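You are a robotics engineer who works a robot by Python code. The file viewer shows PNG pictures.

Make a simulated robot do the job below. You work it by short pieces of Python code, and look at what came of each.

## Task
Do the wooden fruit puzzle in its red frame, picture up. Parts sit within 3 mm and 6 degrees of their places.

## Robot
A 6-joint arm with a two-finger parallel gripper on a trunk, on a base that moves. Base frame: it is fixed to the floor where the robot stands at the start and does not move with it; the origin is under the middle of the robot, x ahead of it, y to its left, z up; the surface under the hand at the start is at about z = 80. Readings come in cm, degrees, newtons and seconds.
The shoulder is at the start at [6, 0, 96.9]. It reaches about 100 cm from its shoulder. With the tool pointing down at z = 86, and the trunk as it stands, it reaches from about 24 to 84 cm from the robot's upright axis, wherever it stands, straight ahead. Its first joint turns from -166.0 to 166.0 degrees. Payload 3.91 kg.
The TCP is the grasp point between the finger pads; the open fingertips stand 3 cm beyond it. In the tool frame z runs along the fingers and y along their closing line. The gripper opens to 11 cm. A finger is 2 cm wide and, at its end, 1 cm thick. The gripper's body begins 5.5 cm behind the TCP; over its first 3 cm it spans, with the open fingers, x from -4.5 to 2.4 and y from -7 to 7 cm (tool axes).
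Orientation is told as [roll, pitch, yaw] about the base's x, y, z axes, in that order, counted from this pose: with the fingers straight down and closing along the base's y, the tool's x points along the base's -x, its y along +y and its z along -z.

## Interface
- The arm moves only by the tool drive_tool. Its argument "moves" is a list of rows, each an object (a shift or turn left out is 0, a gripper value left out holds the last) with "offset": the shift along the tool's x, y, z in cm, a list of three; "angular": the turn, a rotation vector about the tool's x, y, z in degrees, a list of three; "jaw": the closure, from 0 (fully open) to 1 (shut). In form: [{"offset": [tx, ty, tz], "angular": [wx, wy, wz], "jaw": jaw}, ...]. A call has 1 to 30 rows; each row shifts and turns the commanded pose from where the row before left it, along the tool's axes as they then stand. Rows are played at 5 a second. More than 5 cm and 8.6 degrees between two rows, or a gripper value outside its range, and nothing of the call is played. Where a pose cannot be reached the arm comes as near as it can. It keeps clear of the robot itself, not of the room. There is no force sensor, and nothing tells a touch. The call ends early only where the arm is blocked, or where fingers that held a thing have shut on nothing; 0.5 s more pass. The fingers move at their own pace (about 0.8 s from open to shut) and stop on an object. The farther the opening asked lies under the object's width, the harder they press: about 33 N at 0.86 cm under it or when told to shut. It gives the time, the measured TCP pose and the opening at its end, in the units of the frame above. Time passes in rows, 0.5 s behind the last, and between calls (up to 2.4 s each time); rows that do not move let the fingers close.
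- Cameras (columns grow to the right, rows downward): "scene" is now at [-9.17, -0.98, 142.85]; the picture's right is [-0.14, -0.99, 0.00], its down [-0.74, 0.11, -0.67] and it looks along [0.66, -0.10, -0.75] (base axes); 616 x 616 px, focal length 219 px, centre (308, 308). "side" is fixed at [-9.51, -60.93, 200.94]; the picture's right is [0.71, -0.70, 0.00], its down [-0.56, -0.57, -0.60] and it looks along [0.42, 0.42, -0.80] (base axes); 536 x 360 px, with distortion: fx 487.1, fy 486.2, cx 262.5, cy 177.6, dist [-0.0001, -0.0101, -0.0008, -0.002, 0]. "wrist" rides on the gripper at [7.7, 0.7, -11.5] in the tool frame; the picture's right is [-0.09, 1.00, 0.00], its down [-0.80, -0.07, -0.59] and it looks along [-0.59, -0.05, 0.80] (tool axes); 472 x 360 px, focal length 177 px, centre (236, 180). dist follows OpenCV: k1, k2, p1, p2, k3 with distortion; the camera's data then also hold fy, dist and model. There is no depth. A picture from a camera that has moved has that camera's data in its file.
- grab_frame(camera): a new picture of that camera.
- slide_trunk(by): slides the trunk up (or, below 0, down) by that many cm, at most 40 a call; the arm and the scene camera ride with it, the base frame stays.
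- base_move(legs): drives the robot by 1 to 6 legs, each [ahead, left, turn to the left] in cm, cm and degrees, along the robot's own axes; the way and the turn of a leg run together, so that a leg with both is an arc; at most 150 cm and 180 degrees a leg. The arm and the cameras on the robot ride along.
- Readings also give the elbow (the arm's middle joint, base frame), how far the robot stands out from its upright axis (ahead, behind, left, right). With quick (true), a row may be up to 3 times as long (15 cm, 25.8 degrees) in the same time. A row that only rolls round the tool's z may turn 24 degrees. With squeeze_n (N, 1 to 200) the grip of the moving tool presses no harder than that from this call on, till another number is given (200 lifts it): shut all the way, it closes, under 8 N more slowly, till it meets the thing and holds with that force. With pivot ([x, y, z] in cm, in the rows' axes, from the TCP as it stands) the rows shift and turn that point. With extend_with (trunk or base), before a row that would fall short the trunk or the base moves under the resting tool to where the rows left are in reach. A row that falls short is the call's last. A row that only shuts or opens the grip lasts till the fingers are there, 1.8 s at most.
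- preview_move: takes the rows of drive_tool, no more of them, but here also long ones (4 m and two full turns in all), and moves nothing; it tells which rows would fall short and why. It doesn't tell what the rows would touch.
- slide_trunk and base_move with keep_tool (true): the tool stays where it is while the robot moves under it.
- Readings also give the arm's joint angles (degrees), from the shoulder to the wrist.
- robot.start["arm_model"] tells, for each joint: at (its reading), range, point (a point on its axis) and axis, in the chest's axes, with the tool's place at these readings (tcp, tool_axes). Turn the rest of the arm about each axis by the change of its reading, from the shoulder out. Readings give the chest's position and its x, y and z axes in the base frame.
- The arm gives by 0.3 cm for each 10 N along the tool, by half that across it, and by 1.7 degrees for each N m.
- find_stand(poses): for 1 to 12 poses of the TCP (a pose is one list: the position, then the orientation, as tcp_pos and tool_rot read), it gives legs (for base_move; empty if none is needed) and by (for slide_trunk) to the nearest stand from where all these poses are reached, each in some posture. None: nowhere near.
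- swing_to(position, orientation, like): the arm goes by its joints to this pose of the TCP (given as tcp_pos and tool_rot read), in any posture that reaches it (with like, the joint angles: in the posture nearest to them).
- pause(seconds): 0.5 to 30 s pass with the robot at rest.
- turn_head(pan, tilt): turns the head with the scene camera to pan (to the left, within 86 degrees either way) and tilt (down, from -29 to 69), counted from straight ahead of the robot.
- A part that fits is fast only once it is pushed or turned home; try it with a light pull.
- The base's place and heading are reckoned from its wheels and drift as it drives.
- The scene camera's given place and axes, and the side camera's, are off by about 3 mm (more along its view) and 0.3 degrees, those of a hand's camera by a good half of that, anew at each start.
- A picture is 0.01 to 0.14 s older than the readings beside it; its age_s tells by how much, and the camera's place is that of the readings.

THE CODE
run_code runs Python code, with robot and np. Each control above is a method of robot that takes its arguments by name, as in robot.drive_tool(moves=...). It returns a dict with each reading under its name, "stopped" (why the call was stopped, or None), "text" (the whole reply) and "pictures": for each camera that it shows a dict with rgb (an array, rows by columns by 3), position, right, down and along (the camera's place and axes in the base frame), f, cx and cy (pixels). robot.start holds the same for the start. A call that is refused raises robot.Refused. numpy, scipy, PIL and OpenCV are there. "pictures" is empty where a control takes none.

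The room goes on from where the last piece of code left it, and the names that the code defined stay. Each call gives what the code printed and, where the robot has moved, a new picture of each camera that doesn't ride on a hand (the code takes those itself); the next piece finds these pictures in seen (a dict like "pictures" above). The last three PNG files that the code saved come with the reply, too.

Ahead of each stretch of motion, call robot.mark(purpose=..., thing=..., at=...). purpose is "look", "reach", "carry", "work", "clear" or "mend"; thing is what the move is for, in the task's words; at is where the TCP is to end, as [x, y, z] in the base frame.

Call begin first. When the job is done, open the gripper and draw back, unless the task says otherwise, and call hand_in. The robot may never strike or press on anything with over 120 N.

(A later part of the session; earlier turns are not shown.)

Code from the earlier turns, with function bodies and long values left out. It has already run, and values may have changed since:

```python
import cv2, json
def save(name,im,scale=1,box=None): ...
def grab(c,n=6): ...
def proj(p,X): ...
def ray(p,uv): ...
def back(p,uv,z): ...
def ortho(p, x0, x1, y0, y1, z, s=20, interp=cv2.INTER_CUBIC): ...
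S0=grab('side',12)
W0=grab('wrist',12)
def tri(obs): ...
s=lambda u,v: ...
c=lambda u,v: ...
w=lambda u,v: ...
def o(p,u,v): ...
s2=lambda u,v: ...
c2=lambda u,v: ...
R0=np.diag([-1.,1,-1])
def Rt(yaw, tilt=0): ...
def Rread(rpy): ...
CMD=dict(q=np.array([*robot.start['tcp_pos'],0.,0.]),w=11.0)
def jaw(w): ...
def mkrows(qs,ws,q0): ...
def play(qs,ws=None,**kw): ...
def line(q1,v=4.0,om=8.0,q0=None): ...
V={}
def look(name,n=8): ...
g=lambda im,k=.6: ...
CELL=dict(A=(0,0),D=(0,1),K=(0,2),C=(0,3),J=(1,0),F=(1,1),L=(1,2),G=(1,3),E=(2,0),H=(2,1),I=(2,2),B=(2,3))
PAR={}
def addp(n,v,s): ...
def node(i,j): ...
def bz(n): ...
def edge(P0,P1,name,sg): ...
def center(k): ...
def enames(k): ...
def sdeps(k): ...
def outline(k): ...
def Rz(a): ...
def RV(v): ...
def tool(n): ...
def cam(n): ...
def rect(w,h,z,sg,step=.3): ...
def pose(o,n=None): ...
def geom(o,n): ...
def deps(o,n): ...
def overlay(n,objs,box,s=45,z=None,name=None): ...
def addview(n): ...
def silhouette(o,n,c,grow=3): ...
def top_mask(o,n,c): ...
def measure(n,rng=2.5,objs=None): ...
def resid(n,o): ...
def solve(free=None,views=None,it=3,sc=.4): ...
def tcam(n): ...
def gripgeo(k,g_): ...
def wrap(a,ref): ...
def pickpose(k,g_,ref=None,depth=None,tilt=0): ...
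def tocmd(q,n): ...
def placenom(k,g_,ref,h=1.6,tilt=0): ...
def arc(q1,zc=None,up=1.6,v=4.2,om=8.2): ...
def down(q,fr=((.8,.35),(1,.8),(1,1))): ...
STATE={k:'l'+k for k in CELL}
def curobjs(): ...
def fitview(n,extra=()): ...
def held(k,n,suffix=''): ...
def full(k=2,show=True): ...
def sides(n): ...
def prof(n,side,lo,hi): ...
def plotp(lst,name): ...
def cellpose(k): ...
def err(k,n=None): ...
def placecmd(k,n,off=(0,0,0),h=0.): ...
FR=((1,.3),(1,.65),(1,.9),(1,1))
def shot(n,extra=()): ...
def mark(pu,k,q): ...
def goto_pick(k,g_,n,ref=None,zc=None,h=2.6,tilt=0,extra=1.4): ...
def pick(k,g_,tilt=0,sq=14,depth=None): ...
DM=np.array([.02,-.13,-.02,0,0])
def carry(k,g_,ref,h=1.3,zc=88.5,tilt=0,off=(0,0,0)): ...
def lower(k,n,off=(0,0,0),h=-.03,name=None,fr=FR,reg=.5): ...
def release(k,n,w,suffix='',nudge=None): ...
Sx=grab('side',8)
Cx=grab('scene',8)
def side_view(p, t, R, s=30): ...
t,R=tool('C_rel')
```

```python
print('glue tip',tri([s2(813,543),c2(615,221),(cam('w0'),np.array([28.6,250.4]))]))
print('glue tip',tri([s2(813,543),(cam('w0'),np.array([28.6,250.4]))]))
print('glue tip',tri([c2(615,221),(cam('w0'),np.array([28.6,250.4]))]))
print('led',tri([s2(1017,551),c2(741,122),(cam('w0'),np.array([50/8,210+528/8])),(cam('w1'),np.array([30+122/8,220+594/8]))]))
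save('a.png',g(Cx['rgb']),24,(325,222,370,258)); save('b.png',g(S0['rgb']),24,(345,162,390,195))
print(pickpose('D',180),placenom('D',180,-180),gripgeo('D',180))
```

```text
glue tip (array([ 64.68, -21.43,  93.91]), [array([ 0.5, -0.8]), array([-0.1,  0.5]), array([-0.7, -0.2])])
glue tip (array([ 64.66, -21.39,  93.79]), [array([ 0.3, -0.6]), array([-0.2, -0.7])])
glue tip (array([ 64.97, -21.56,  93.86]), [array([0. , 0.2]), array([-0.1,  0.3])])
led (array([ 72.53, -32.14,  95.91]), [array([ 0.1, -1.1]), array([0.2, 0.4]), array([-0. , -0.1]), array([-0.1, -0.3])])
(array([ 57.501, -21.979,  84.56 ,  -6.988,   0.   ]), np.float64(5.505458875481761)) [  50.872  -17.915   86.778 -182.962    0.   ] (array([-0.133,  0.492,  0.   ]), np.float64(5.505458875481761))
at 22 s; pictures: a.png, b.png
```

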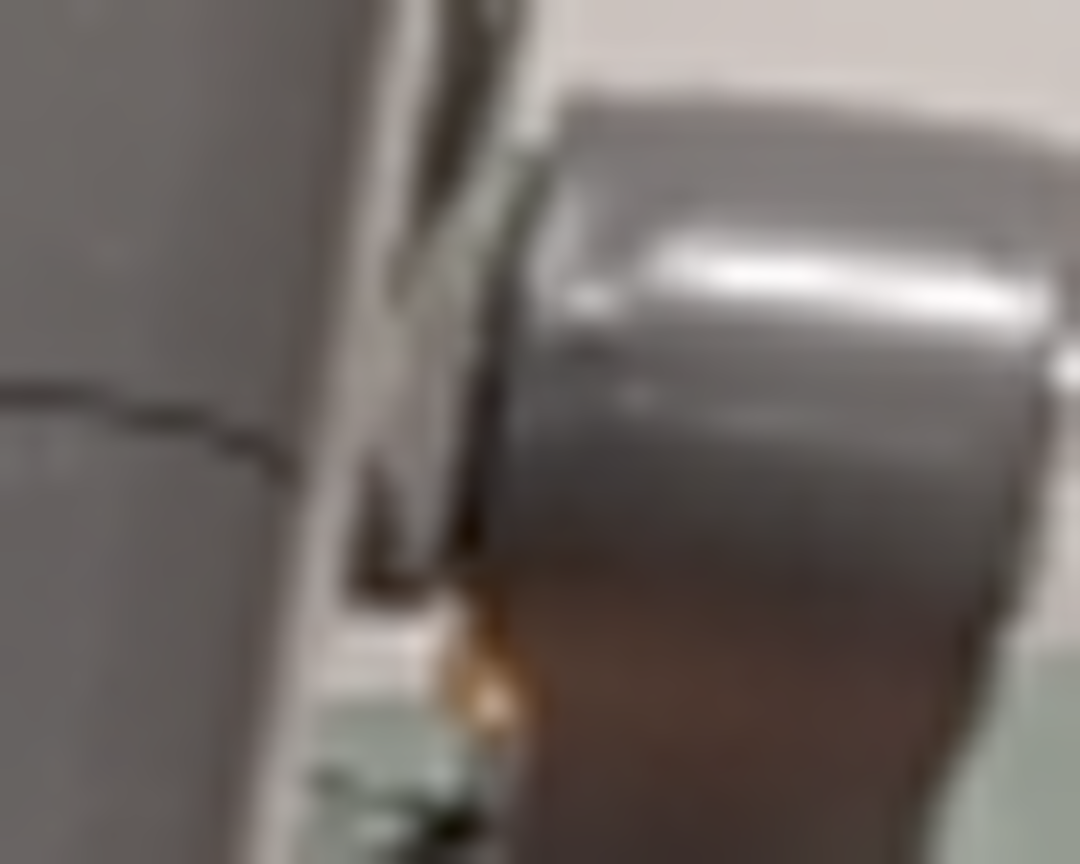

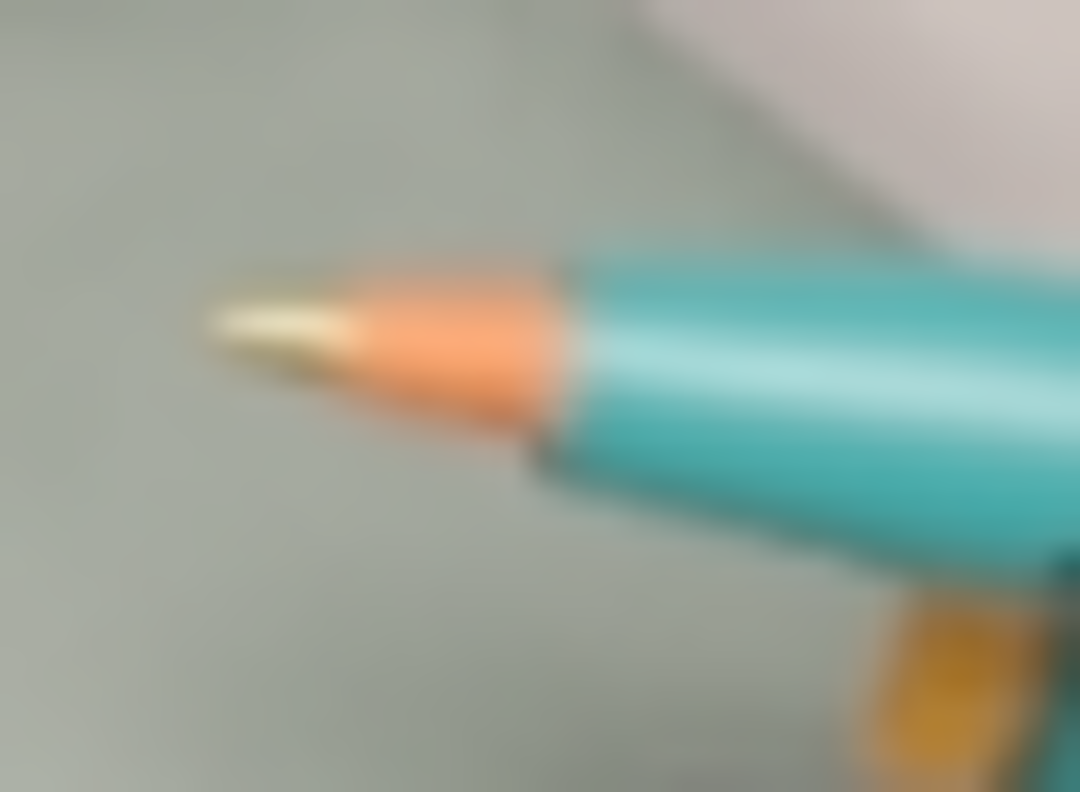

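```python
def arc(q1,zc=None,up=1.6,v=4.2,om=8.2):
    q0=CMD['q'].copy(); q0[2]+=up; q1=np.array(q1,float)
    qs=line(q1,v,om,q0); n=len(qs); wt=np.ones(n); wt[0]=wt[-1]=.5; fs=np.cumsum(wt)/wt.sum()
    zc=max(q0[2],q1[2])+1.0 if zc is None else zc
    for i,q in enumerate(qs[:-1]):
        q[2]+=(zc-q[2])*np.sin(np.pi*(i+1)/n)**.6
        q[:2]+=(q1-q0)[:2]*LEAD*fs[i]*(1-fs[i])
    return [q0]+qs
LEAD=-.4
goto_pick('D',180,'C_rel',zc=88)
LEAD=0
save('b.png',grab('side',6)['rgb'],6,(250,110,450,280))
```

```text
t 24.8 n 13 cmd [ 57.58 -21.9   87.15  -7.05   0.  ] read [57.71, -22.06, 87.08] [0.0, 0.0, -7.0] w 6.93 stopped None
D_pre d [ 0.006 -0.09   0.04  -0.071  0.04   0.179] sd [0.008 0.006 0.008 0.031 0.075 0.024] read [ 0.13 -0.16 -0.07  0.    0.    0.05] [-0.06 -0.24 -0.06 -0.03  0.18  0.07]
{'lD': (170, 0.16), 'pC': (152, 0.14), 'lE': (150, 0.18), 'bD': (35, 0.17), 'bE': (59, 0.24), 'fo': (82, 0.22), 'fi': (11, 0.07), 'ff': (18, 0.16)}
at 25 s; pictures: scene, side, a.png, b.png
```

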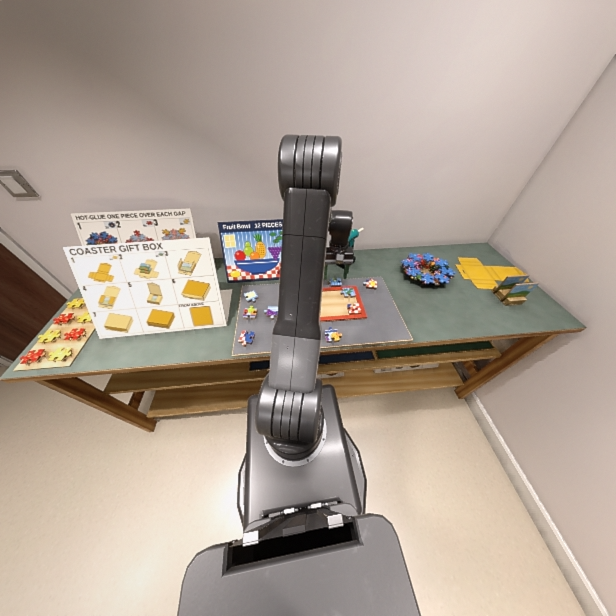

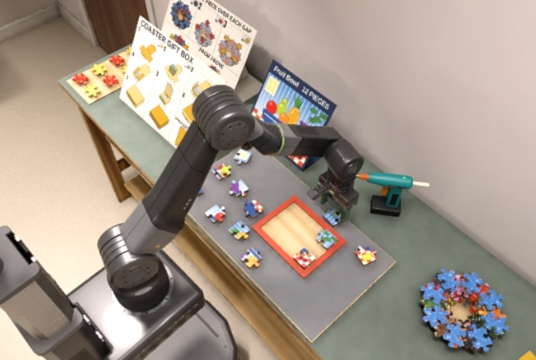

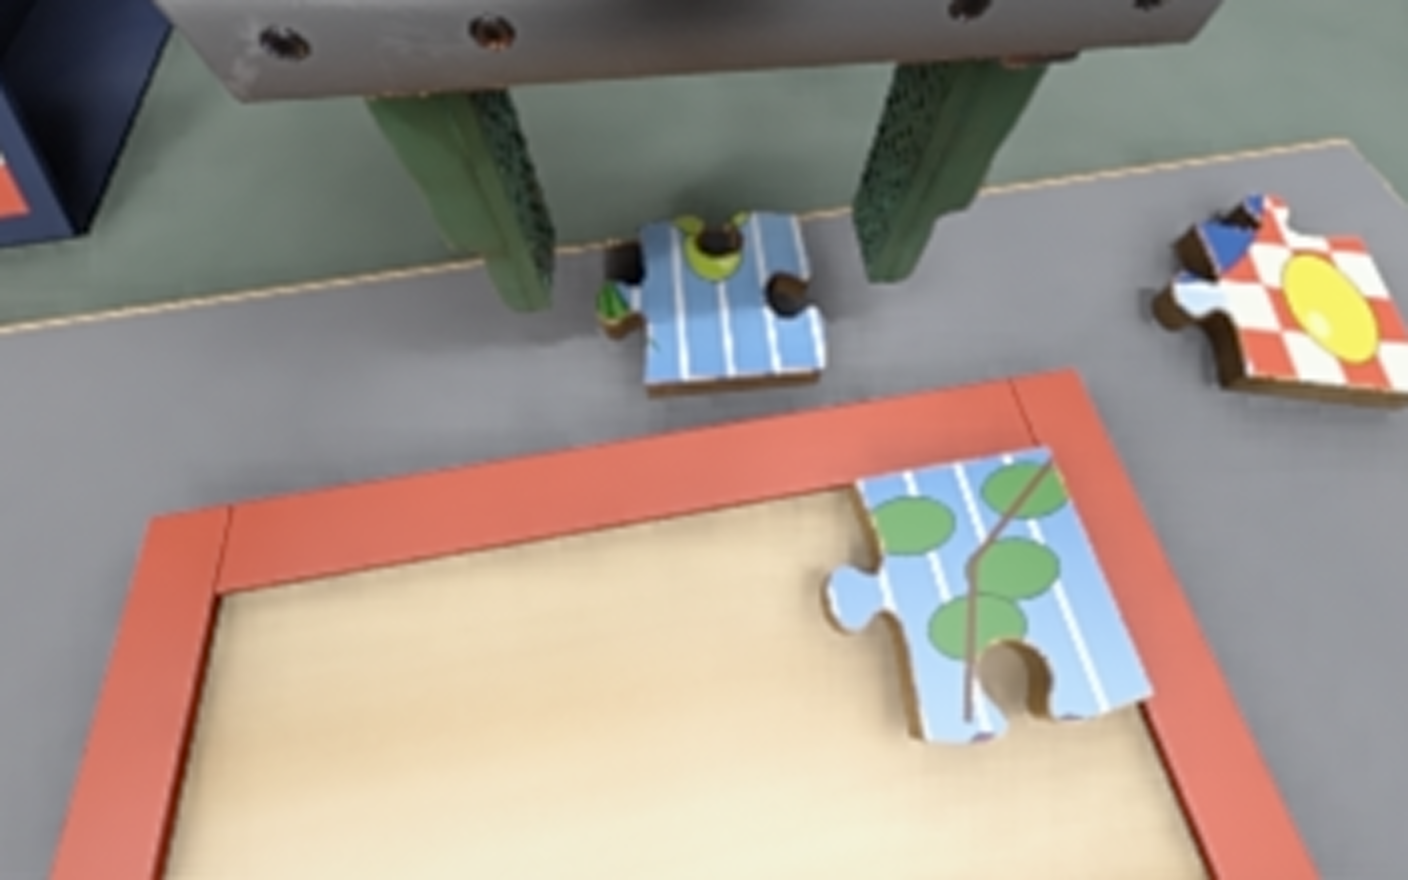

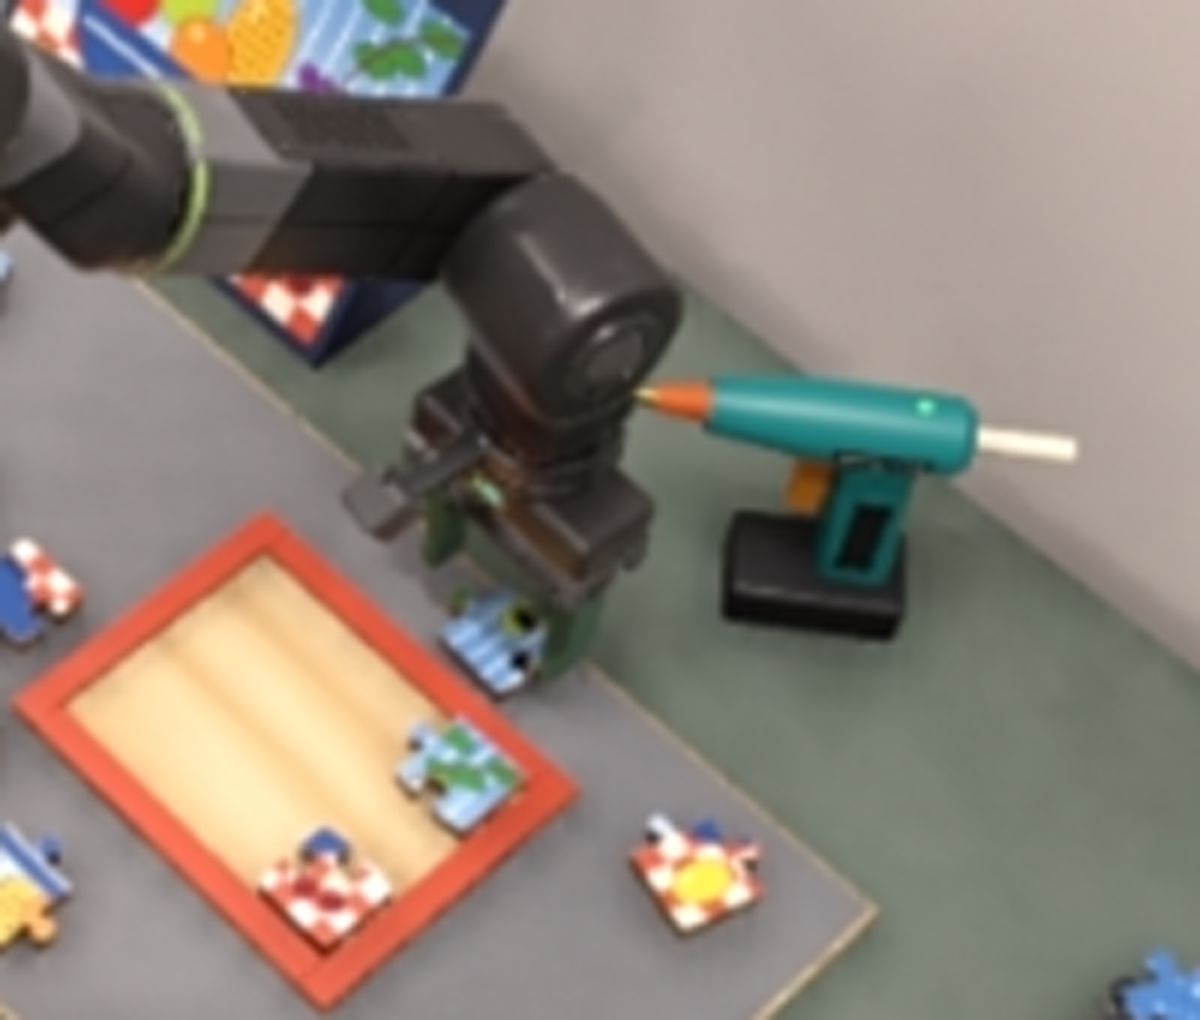

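```python
sd=full(); print('B',err('B'),'C',err('C'))
ok=pick('D',180)
LEAD=.8
q=placenom('D',180,-180,1.4)-DM
print(robot.preview_move(moves=mkrows(arc(q,87.5),[None]*30,CMD['q']))['text'])
```

```text
mount [ 0.211  0.152  0.001  0.22  -0.137  0.049] [0.029 0.026 0.029 0.037 0.038 0.074]
shape [4.387 4.378 0.057 0.128 0.13  0.112 0.304 0.196 0.208] [0.006 0.006 0.002 0.007 0.003 0.008 0.01  0.007 0.01 ]
zl [82.124] [0.039]
th [1.167] [0.004]
zp [82.747] [0.04]
frame [ 46.289 -19.417  -2.953] [0.028 0.03  0.071]
fsz [17.66  13.217  1.692 81.931  0.368  0.   ] [0.026 0.021 0.007 0.039 0.004 0.02 ]
bias [ 0.346 -0.235] [0.02  0.063]
B [ 0.027  0.07   0.    -0.258  0.     0.   ] C [0.001 0.072 0.    0.125 0.    0.   ]
t 27.1 n 4 cmd [ 57.5  -21.86  84.54  -7.09   0.  ] read [57.48, -21.95, 84.56] [0.1, -0.1, -7.1] w 5.55 stopped None
expected width 5.49836762233307
D_grip d [-0.04  -0.095  0.025  0.135 -0.043  0.066] sd [0.005 0.005 0.007 0.025 0.068 0.021] read [-0.02 -0.09  0.02  0.09 -0.11 -0.01] [ 0.09 -0.07  0.03  0.14  0.02 -0.04]
hD [  0.231  -0.468  -2.441  -0.067   0.051 180.136] [0.012 0.008 0.019 0.351 0.309 0.238]
{'hD': (137, 0.15), 'pC': (151, 0.15), 'lE': (152, 0.19), 'bE': (57, 0.15), 'fo': (81, 0.11), 'fi': (17, 0.11), 'ff': (17, 0.18)}
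every row is in reach
at 27 s; pictures: scene, side, b.png
```

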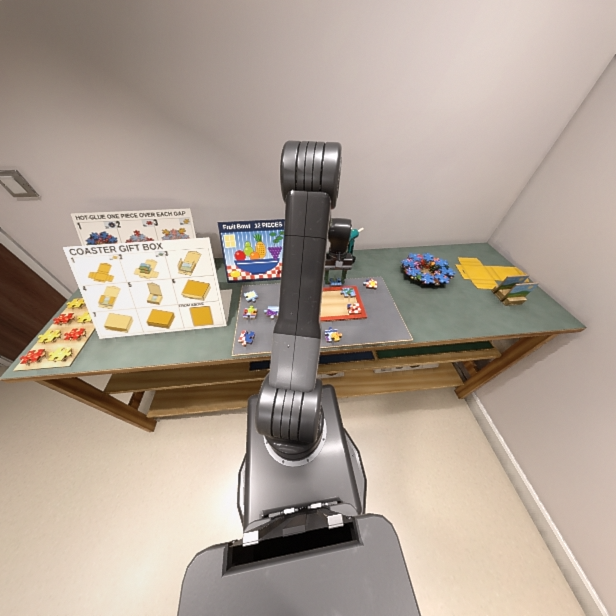

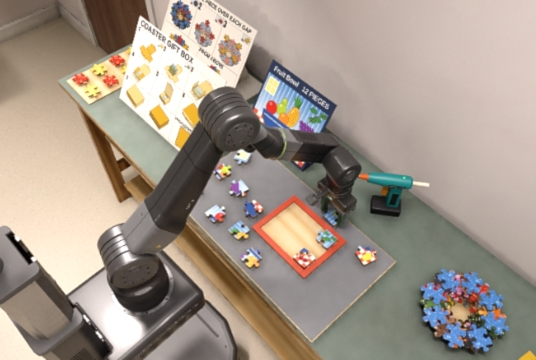

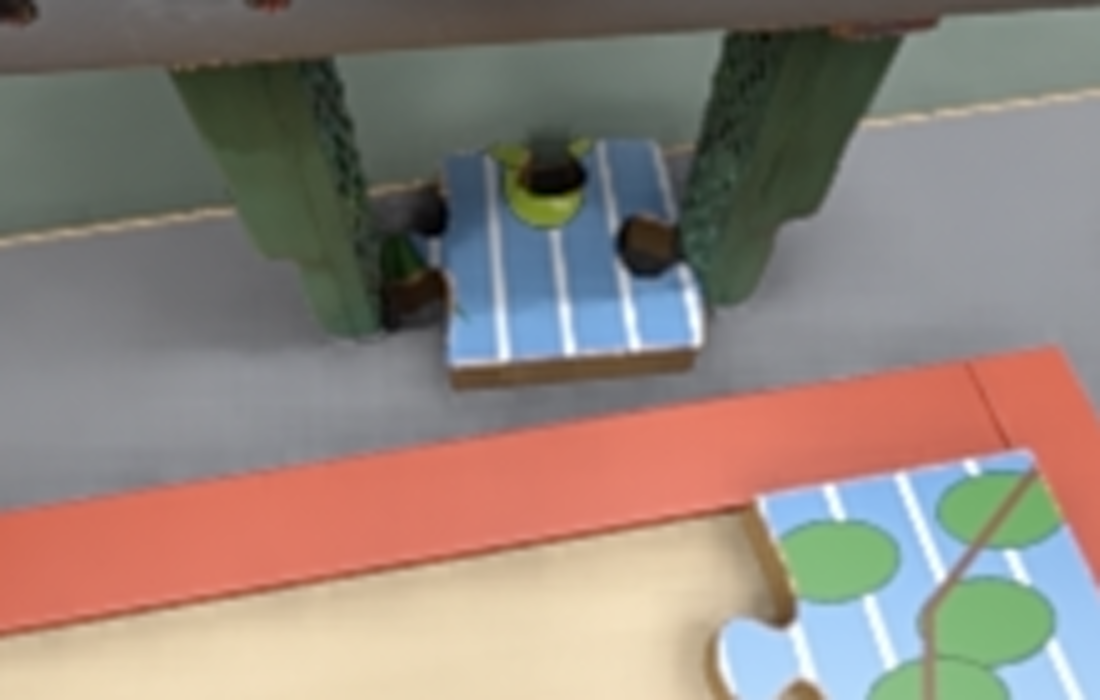

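```python
def offs(k): return (.01,.015+.016*CELL[k][1],0)
DM[:3]=np.mean([PAR['v'+n][:3] for n in V],0)
carry('D',180,-180,h=1.0,zc=87.3,off=offs('D')); LEAD=0
sd=full(); print('B',err('B'),'C',err('C'),'D',err('D','D_hov'),PAR['hD'])
```

```text
t 32.3 n 24 cmd [  51.03  -17.76   86.2  -183.09    0.  ] read [51.07, -17.87, 86.37] [-0.3, 0.1, 176.8] w 5.55 stopped None
D_hov d [-0.    -0.087  0.098  0.21  -0.111 -0.165] sd [0.006 0.009 0.005 0.025 0.06  0.014] read [ 0.04 -0.11  0.17  0.29 -0.12 -0.11] [ 0.03  0.   -0.04  0.21 -0.02 -0.27]
{'hD': (137, 0.3), 'pC': (140, 0.19), 'lF': (134, 0.17), 'lG': (125, 0.22), 'lE': (70, 0.19), 'lI': (78, 0.33), 'bF': (59, 0.2), 'bG': (33, 0.12), 'bE': (29, 0.14), 'bH': (21, 0.15), 'bI': (28, 0.15), 'fo': (88, 0.1), 'fi': (23, 0.26)}
hover err [ 0.034  0.095  1.109 -0.166 -0.166 -0.274]
mount [ 0.217  0.158  0.001  0.213 -0.13   0.006] [0.023 0.021 0.029 0.034 0.035 0.065]
shape [4.388 4.38  0.058 0.125 0.129 0.111 0.304 0.198 0.205] [0.005 0.005 0.002 0.007 0.003 0.008 0.01  0.007 0.01 ]
zl [82.122] [0.037]
th [1.168] [0.004]
zp [82.73] [0.037]
frame [ 46.304 -19.408  -2.913] [0.022 0.022 0.062]
fsz [17.652 13.212  1.695 81.928  0.37   0.   ] [0.023 0.019 0.006 0.037 0.004 0.02 ]
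bias [ 0.348 -0.253] [0.019 0.06 ]
B [ 0.021  0.063  0.    -0.251  0.     0.   ] C [0.006 0.067 0.    0.11  0.    0.   ] D [ 0.047  0.095  1.117 -0.102 -0.394 -0.332] [  0.216  -0.455  -2.445  -0.114   0.261 180.249]
at 32 s; pictures: scene, side, a.png
```

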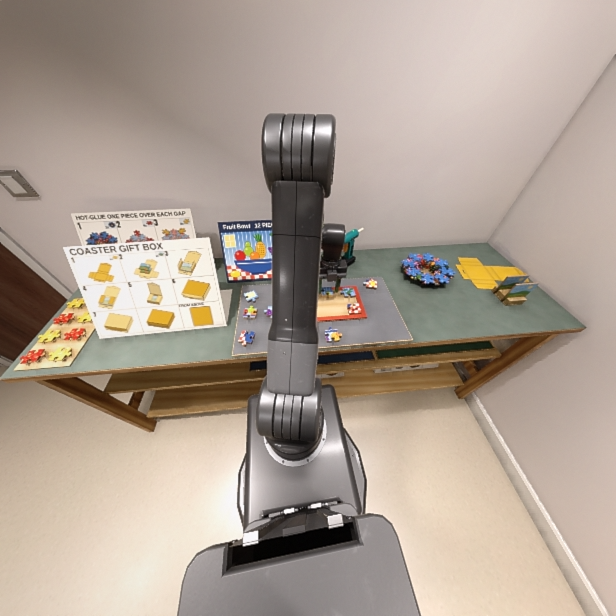

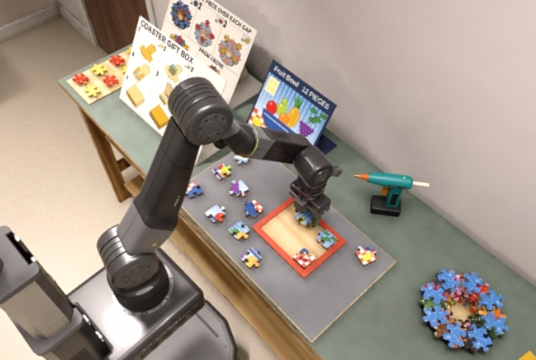

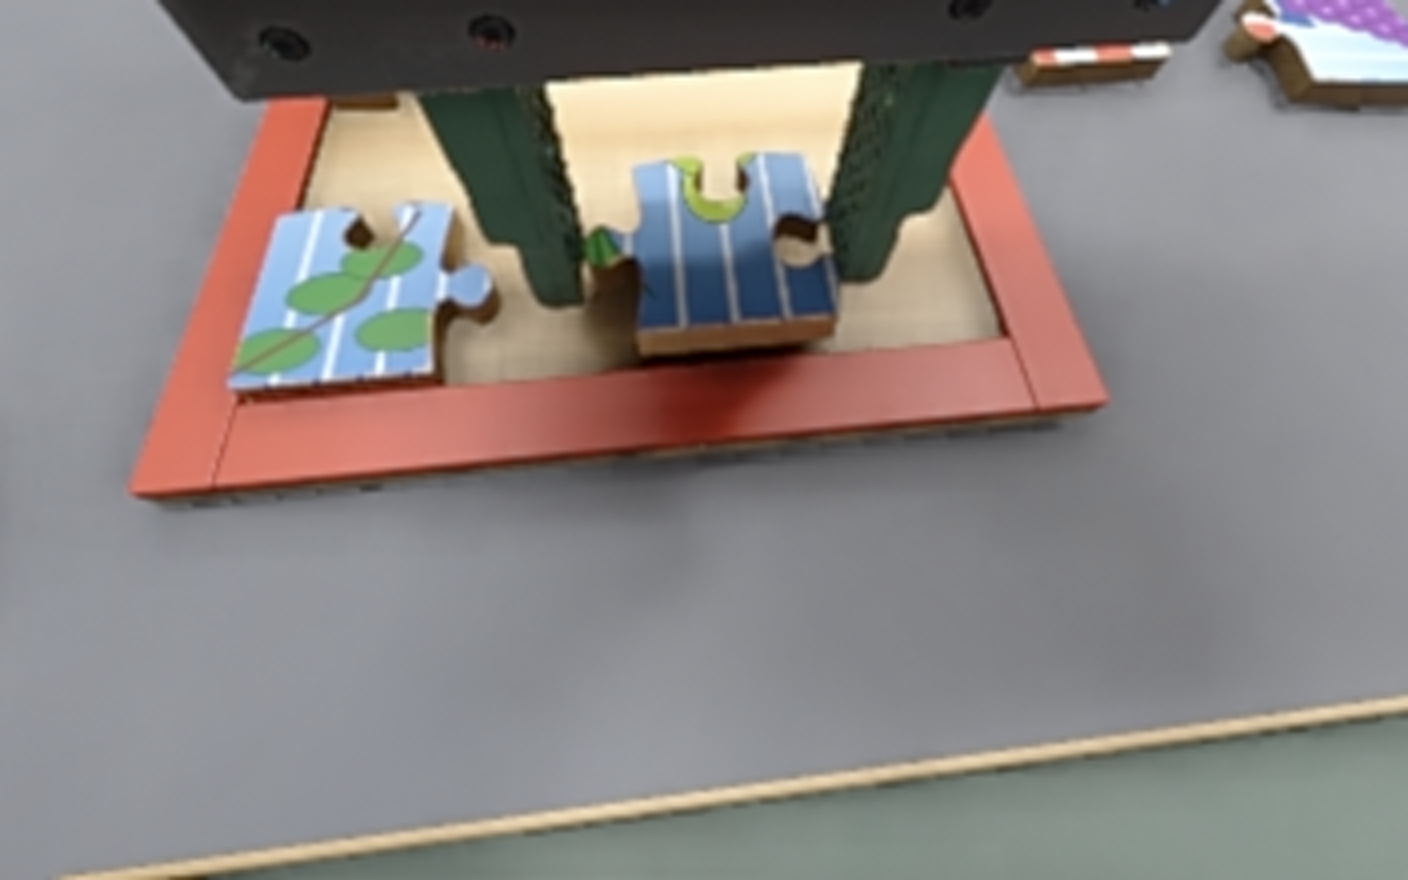

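```python
lower('D','D_hov',(.0,.045,0))
```

```text
t 33.3 n 4 cmd [  50.99  -17.77   85.1  -183.03    0.  ] read [51.03, -17.88, 85.25] [-0.3, 0.1, 176.9] w 5.55 stopped None
D_set d [-0.018 -0.015  0.039  0.195 -0.066 -0.075] sd [0.004 0.008 0.005 0.025 0.059 0.015] read [ 0.04 -0.11  0.15  0.29 -0.12 -0.07] [ 0.08  0.    0.06  0.24 -0.03 -0.12]
{'hD': (142, 0.18), 'pC': (137, 0.16), 'lF': (98, 0.16), 'lG': (143, 0.21), 'lE': (51, 0.13), 'lI': (82, 0.23), 'bF': (43, 0.33), 'bG': (45, 0.13), 'bE': (26, 0.07), 'bI': (29, 0.21), 'fo': (86, 0.09), 'fi': (20, 0.2)}
set err [-0.02   0.126 -0.033  0.055 -0.332 -0.294]
at 33 s; pictures: scene, side, a.png
```

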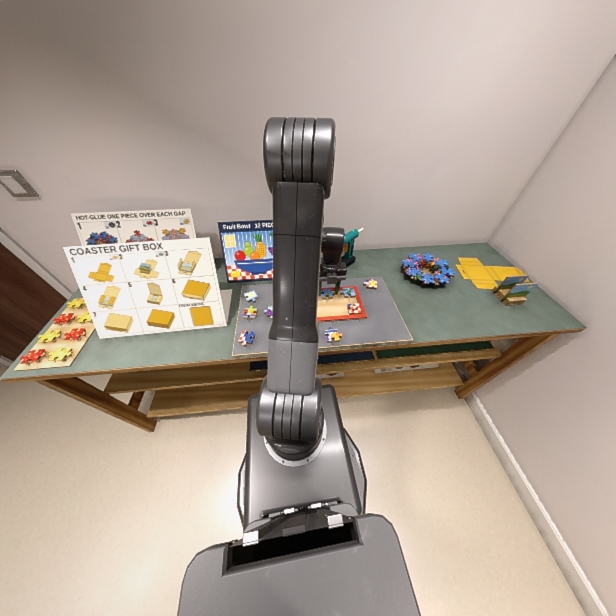

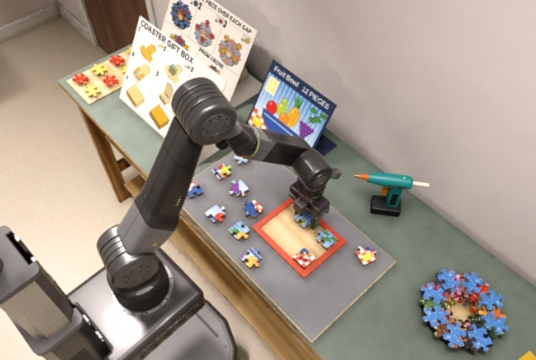

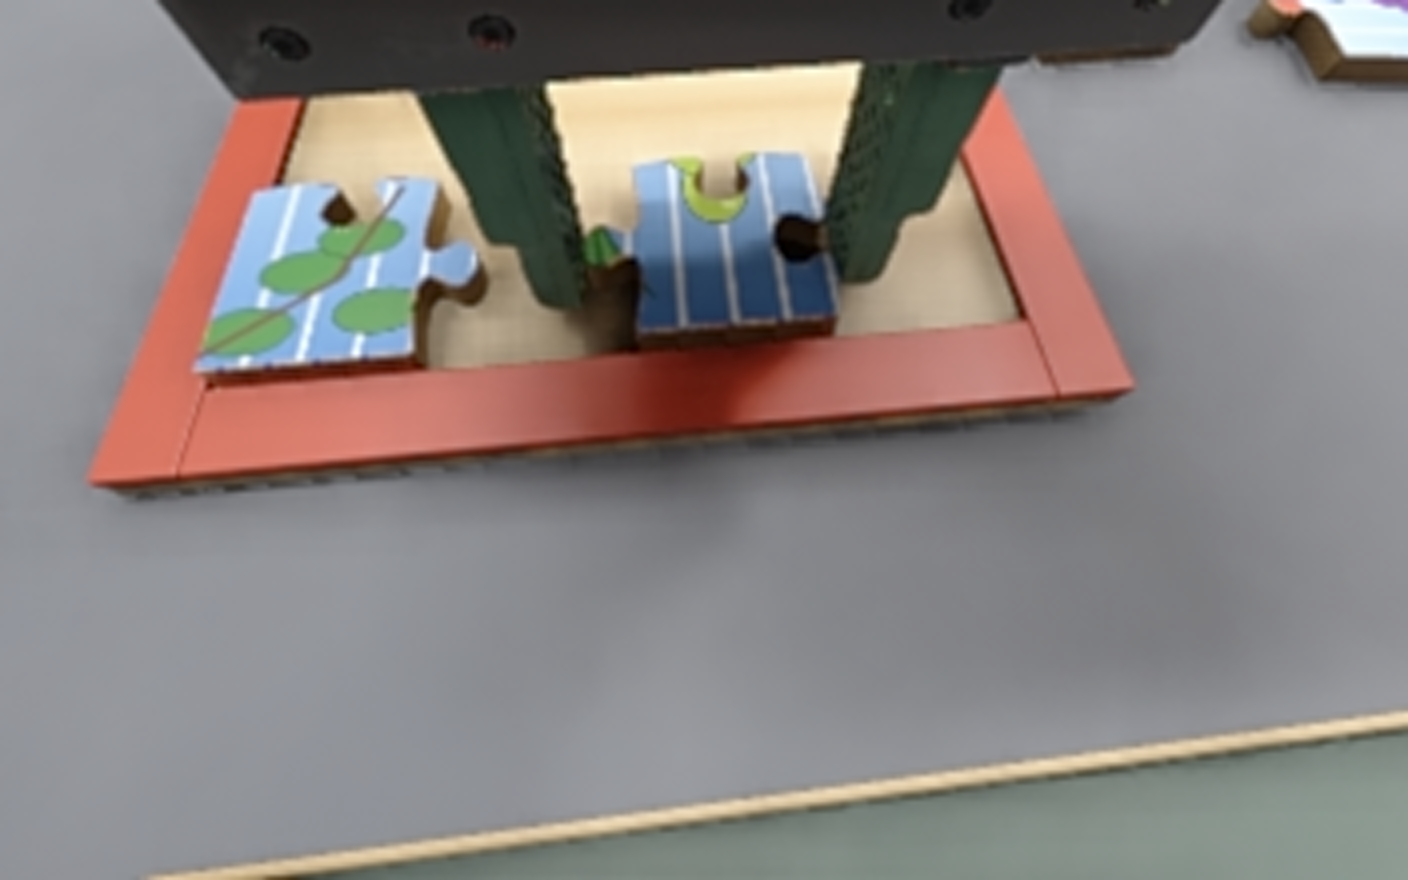

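```python
def nudge(k,d,name):
    q=CMD['q'].copy(); q[:3]+=Rz(PAR['frame'][2])@np.array(d[:3]); q[3]+=d[3]
    r=play([q]); shot(name); print('err',err(k,name))
nudge('D',(.02,-.07,0,0),'D_set2')
```

```text
t 33.9 n 1 cmd [  51.01  -17.84   85.1  -183.03    0.  ] read [50.98, -18.07, 85.12] [-0.3, 0.1, 176.9] w 5.55 stopped None
D_set2 d [-0.068 -0.091  0.049  0.224 -0.118 -0.086] sd [0.004 0.008 0.005 0.025 0.059 0.015] read [-0.03 -0.23  0.02  0.29 -0.12 -0.07] [-0.   -0.07 -0.01  0.2  -0.03 -0.14]
{'hD': (143, 0.18), 'pC': (135, 0.17), 'lF': (98, 0.16), 'lG': (151, 0.2), 'lE': (53, 0.14), 'lI': (83, 0.25), 'bF': (44, 0.28), 'bG': (41, 0.13), 'bE': (26, 0.1), 'bI': (32, 0.16), 'fo': (86, 0.07), 'fi': (19, 0.16)}
err [-0.043 -0.02  -0.023  0.044 -0.385 -0.323]
at 34 s; pictures: scene, side, a.png
```

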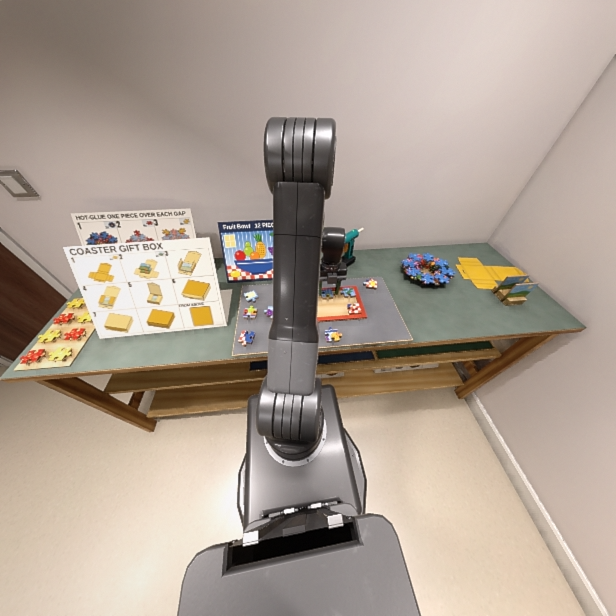

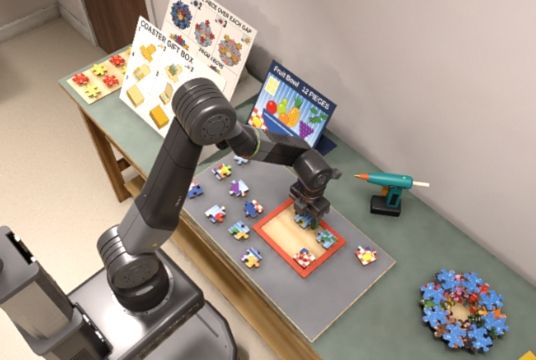

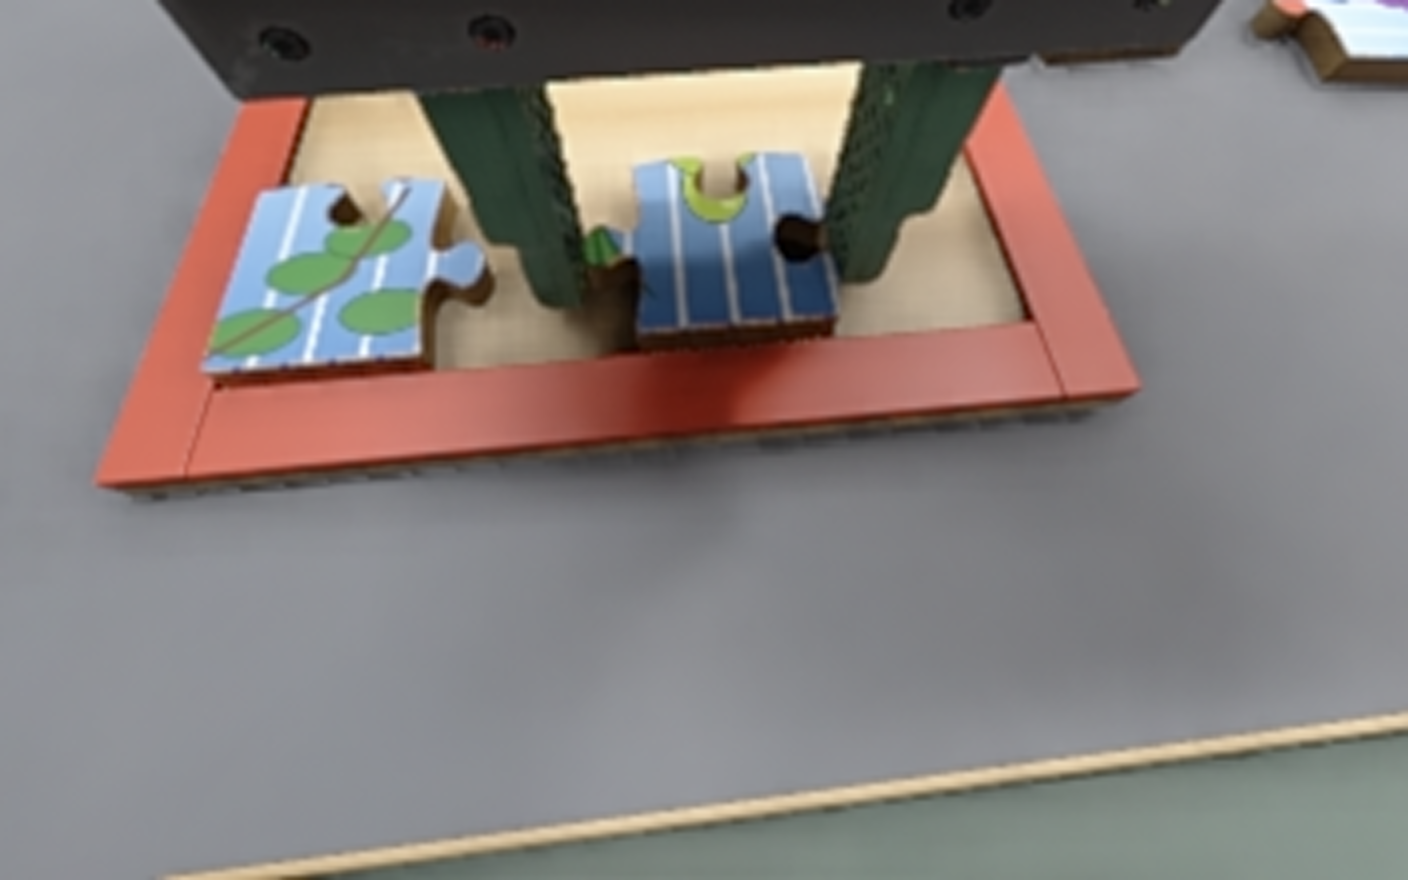

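```python
release('D','D_set2',6.7,nudge=(.03,.03,0,0))
for k,g_ in [('H',90),('K',-90),('G',180),('G',0),('I',90),('E',-90),('E',0),('A',90),('L',90),('J',0),('F',0)]:
    print(k,g_,pickpose(k,g_,0),gripgeo(k,g_)[0])
```

```text
t 35.2 n 2 cmd [  51.04  -17.82   85.1  -183.03    0.  ] read [51.08, -17.89, 85.24] [-0.3, 0.0, 176.9] w 6.74 stopped None
D_rel d [-0.011 -0.02   0.086  0.21  -0.015 -0.079] sd [0.005 0.009 0.005 0.026 0.059 0.015] read [ 0.04 -0.07  0.14  0.3  -0.02 -0.07] [ 0.05  0.05  0.05  0.12 -0.   -0.14]
pD [ 50.858 -17.362  -2.885] [0.007 0.01  0.183]
{'pD': (172, 0.21), 'pC': (110, 0.15), 'lF': (99, 0.18), 'lG': (141, 0.2), 'lE': (53, 0.15), 'lI': (81, 0.23), 'bF': (46, 0.26), 'bG': (45, 0.15), 'bE': (26, 0.07), 'bI': (32, 0.21), 'fo': (84, 0.12), 'fi': (16, 0.21)}
placed D [0.05  0.078 0.    0.028 0.    0.   ]
H 90 (array([ 42.537,  -4.469,  84.542, -92.587,   0.   ]), np.float64(5.337535573259018)) [ 0.125 -0.536  0.   ]
K -90 (array([35.21 , -7.401, 84.542, -1.828,  0.   ]), np.float64(5.430774973475657)) [ 0.051 -0.583  0.   ]
G 180 (array([ 44.508,   3.925,  84.542, -99.575,   0.   ]), np.float64(5.444791566046824)) [ 0.092 -0.586  0.   ]
G 0 (array([44.508,  3.925, 84.542, 80.425,  0.   ]), np.float64(5.444791566046824)) [-0.092  0.586  0.   ]
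I 90 (array([ 34.763,  12.958,  84.542, -16.182,   0.   ]), np.float64(4.41300503209486)) [-0.163 -0.074  0.   ]
E -90 (array([ 54.449, -36.326,  84.542, -18.537,   0.   ]), np.float64(5.383453143241699)) [-0.135  0.559  0.   ]
E 0 (array([ 54.913, -37.065,  84.542,  71.463,   0.   ]), np.float64(5.351689488545104)) [ 0.007 -0.54   0.   ]
A 90 (array([54.275, 12.129, 84.542, 20.334,  0.   ]), np.float64(4.442792405050358)) [-0.083  0.089  0.   ]
L 90 (array([ 32.082, -15.305,  84.542, -92.797,   0.   ]), np.float64(5.531409862250935)) [-0.079  0.478  0.   ]
J 0 (array([33.952,  1.504, 84.542, -2.909,  0.   ]), np.float64(5.354807837239001)) [-0.109 -0.541  0.   ]
F 0 (array([45.515, 12.202, 84.542, -8.882,  0.   ]), np.float64(4.604277339349768)) [0.03  0.009 0.   ]
at 35 s; pictures: scene, side, a.png
```

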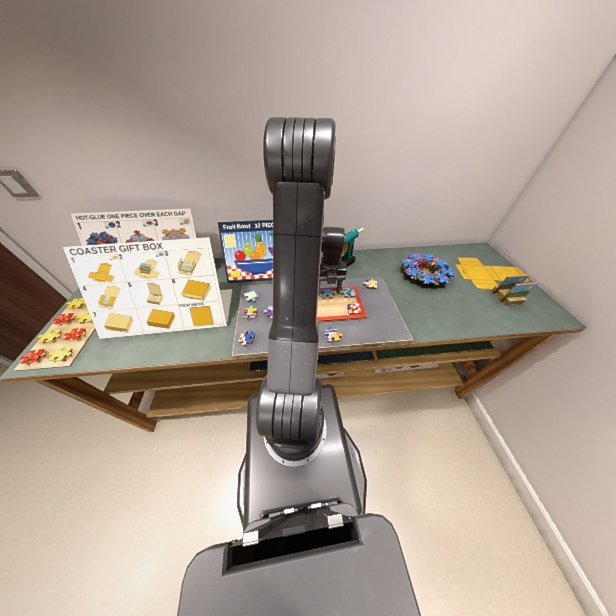

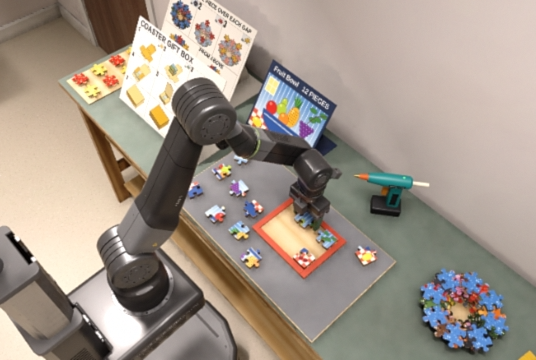

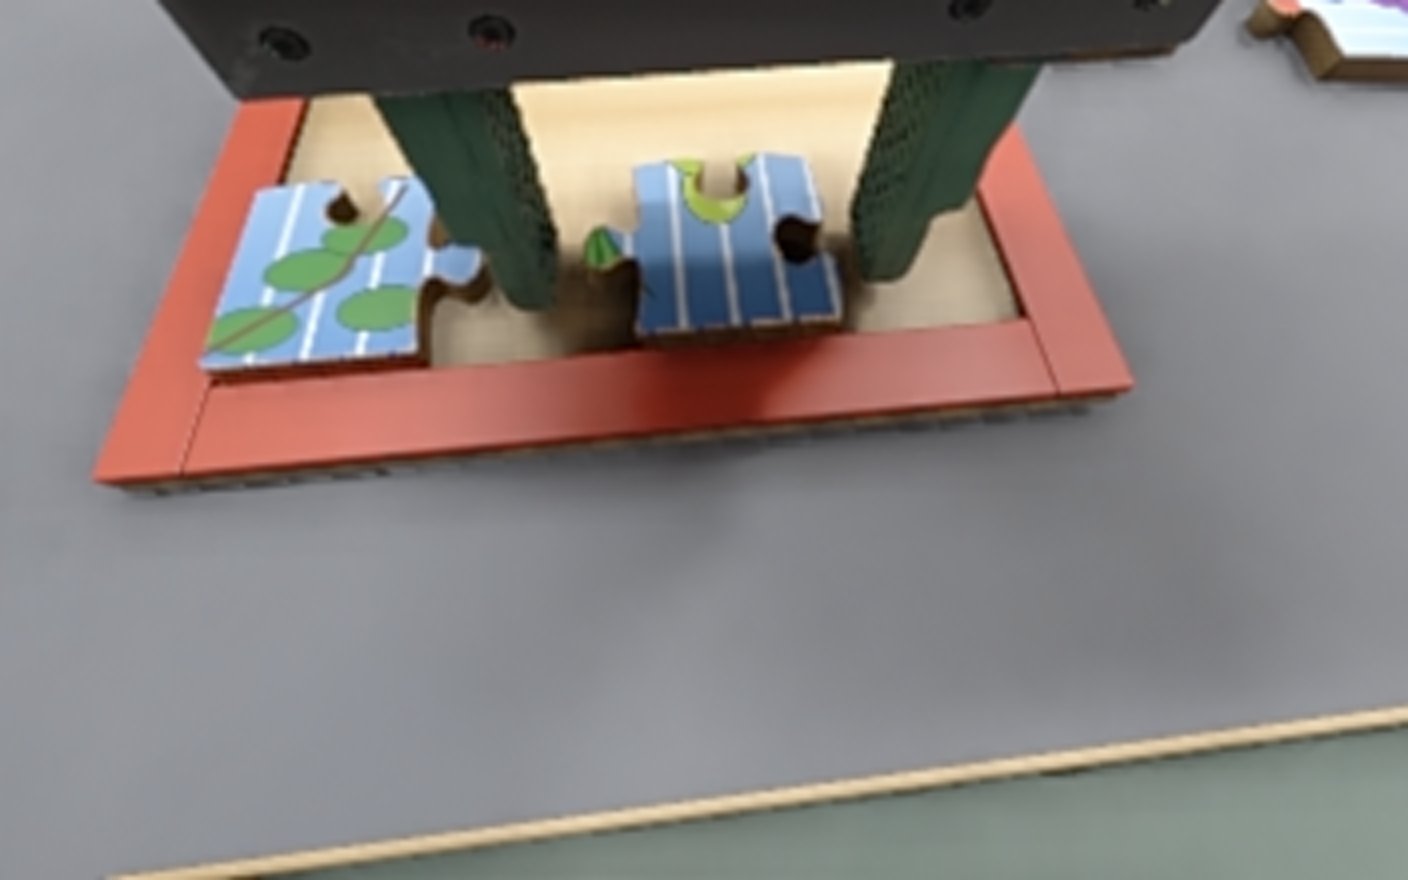

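```python
def report(n=None):
    for k in CELL:
        if STATE[k][0]=='p': print(k,err(k)[[0,1,3]],end='; ')
        elif STATE[k][0]=='h' and n: print('\nHELD',k,err(k,n),PAR[STATE[k]])
    print()
goto_pick('H',90,'D_rel',zc=88.3)
if pick('H',90):
    carry('H',90,90,h=1.0,zc=87.3,off=(.02,.06,0))
    sd=full(1); report('H_hov')
```

```text
t 38.5 n 14 cmd [ 42.55  -4.45  87.06 -92.51   0.  ] read [42.51, -4.49, 87.17] [0.0, -0.1, -92.6] w 6.74 stopped None
H_pre d [ 0.004 -0.111  0.01  -0.073 -0.024 -0.186] sd [0.007 0.007 0.007 0.064 0.058 0.024] read [-0.04 -0.04  0.11 -0.1   0.   -0.09] [-0.04 -0.06 -0.05 -0.09  0.01 -0.3 ]
{'lK': (42, 0.2), 'lJ': (172, 0.19), 'lG': (116, 0.16), 'lH': (172, 0.23), 'bK': (19, 0.2), 'bJ': (33, 0.1), 'bH': (19, 0.22), 'fo': (39, 0.17), 'fi': (21, 0.16)}
t 41.3 n 4 cmd [ 42.53  -4.36  84.53 -92.4    0.  ] read [42.52, -4.62, 84.71] [0.0, -0.1, -92.2] w 5.38 stopped None
expected width 5.337535573259018
H_grip d [ 0.078 -0.157  0.077 -0.116 -0.086  0.12 ] sd [0.005 0.004 0.007 0.056 0.051 0.024] read [-0.01 -0.26  0.18 -0.1   0.    0.2 ] [ 0.11 -0.16  0.11 -0.03 -0.04  0.1 ]
hH [ -0.101   0.571  -2.485  -0.241   0.266 269.572] [0.012 0.008 0.02  0.347 0.293 0.197]
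{'lK': (68, 0.22), 'lJ': (172, 0.2), 'lG': (114, 0.15), 'hH': (138, 0.24), 'bK': (24, 0.18), 'bJ': (32, 0.18), 'fo': (27, 0.14)}
t 46.6 n 24 cmd [ 42.64 -16.72  86.22  87.51   0.  ] read [42.65, -16.83, 86.34] [0.1, 0.1, 87.6] w 5.38 stopped None
H_hov d [ 0.093 -0.095 -0.01  -0.05   0.007  0.01 ] sd [0.005 0.005 0.004 0.049 0.029 0.018] read [ 0.01 -0.11  0.12 -0.1   0.1   0.09] [ 0.05 -0.15  0.05 -0.06  0.12 -0.01]
{'pD': (155, 0.15), 'pC': (120, 0.2), 'lL': (192, 0.16), 'hH': (130, 0.32), 'pB': (111, 0.4), 'bL': (55, 0.2), 'fo': (65, 0.1), 'fi': (12, 0.14), 'ff': (13, 0.14)}
hover err [ 0.133  0.1    1.     0.011 -0.222  0.326]
mount [ 0.202  0.158  0.002  0.221 -0.128 -0.   ] [0.017 0.017 0.029 0.028 0.03  0.057]
shape [4.387 4.381 0.059 0.121 0.129 0.11  0.305 0.2   0.203] [0.005 0.005 0.002 0.006 0.003 0.008 0.01  0.007 0.008]
zl [82.132] [0.034]
th [1.172] [0.003]
zp [82.729] [0.034]
frame [ 46.302 -19.428  -2.893] [0.016 0.016 0.054]
fsz [17.664 13.224  1.692 81.928  0.368  0.   ] [0.021 0.017 0.006 0.034 0.004 0.02 ]
bias [ 0.352 -0.22 ] [0.015 0.058]
D [ 0.057  0.077 -0.074]; C [0.018 0.063 0.117]; 
HELD H [0.115 0.106 0.998 0.09  0.098 0.498] [ -0.08    0.585  -2.504   0.023   0.437 269.682]
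B [ 0.023  0.063 -0.171];
at 47 s; pictures: scene, side, b.png, a.png
```

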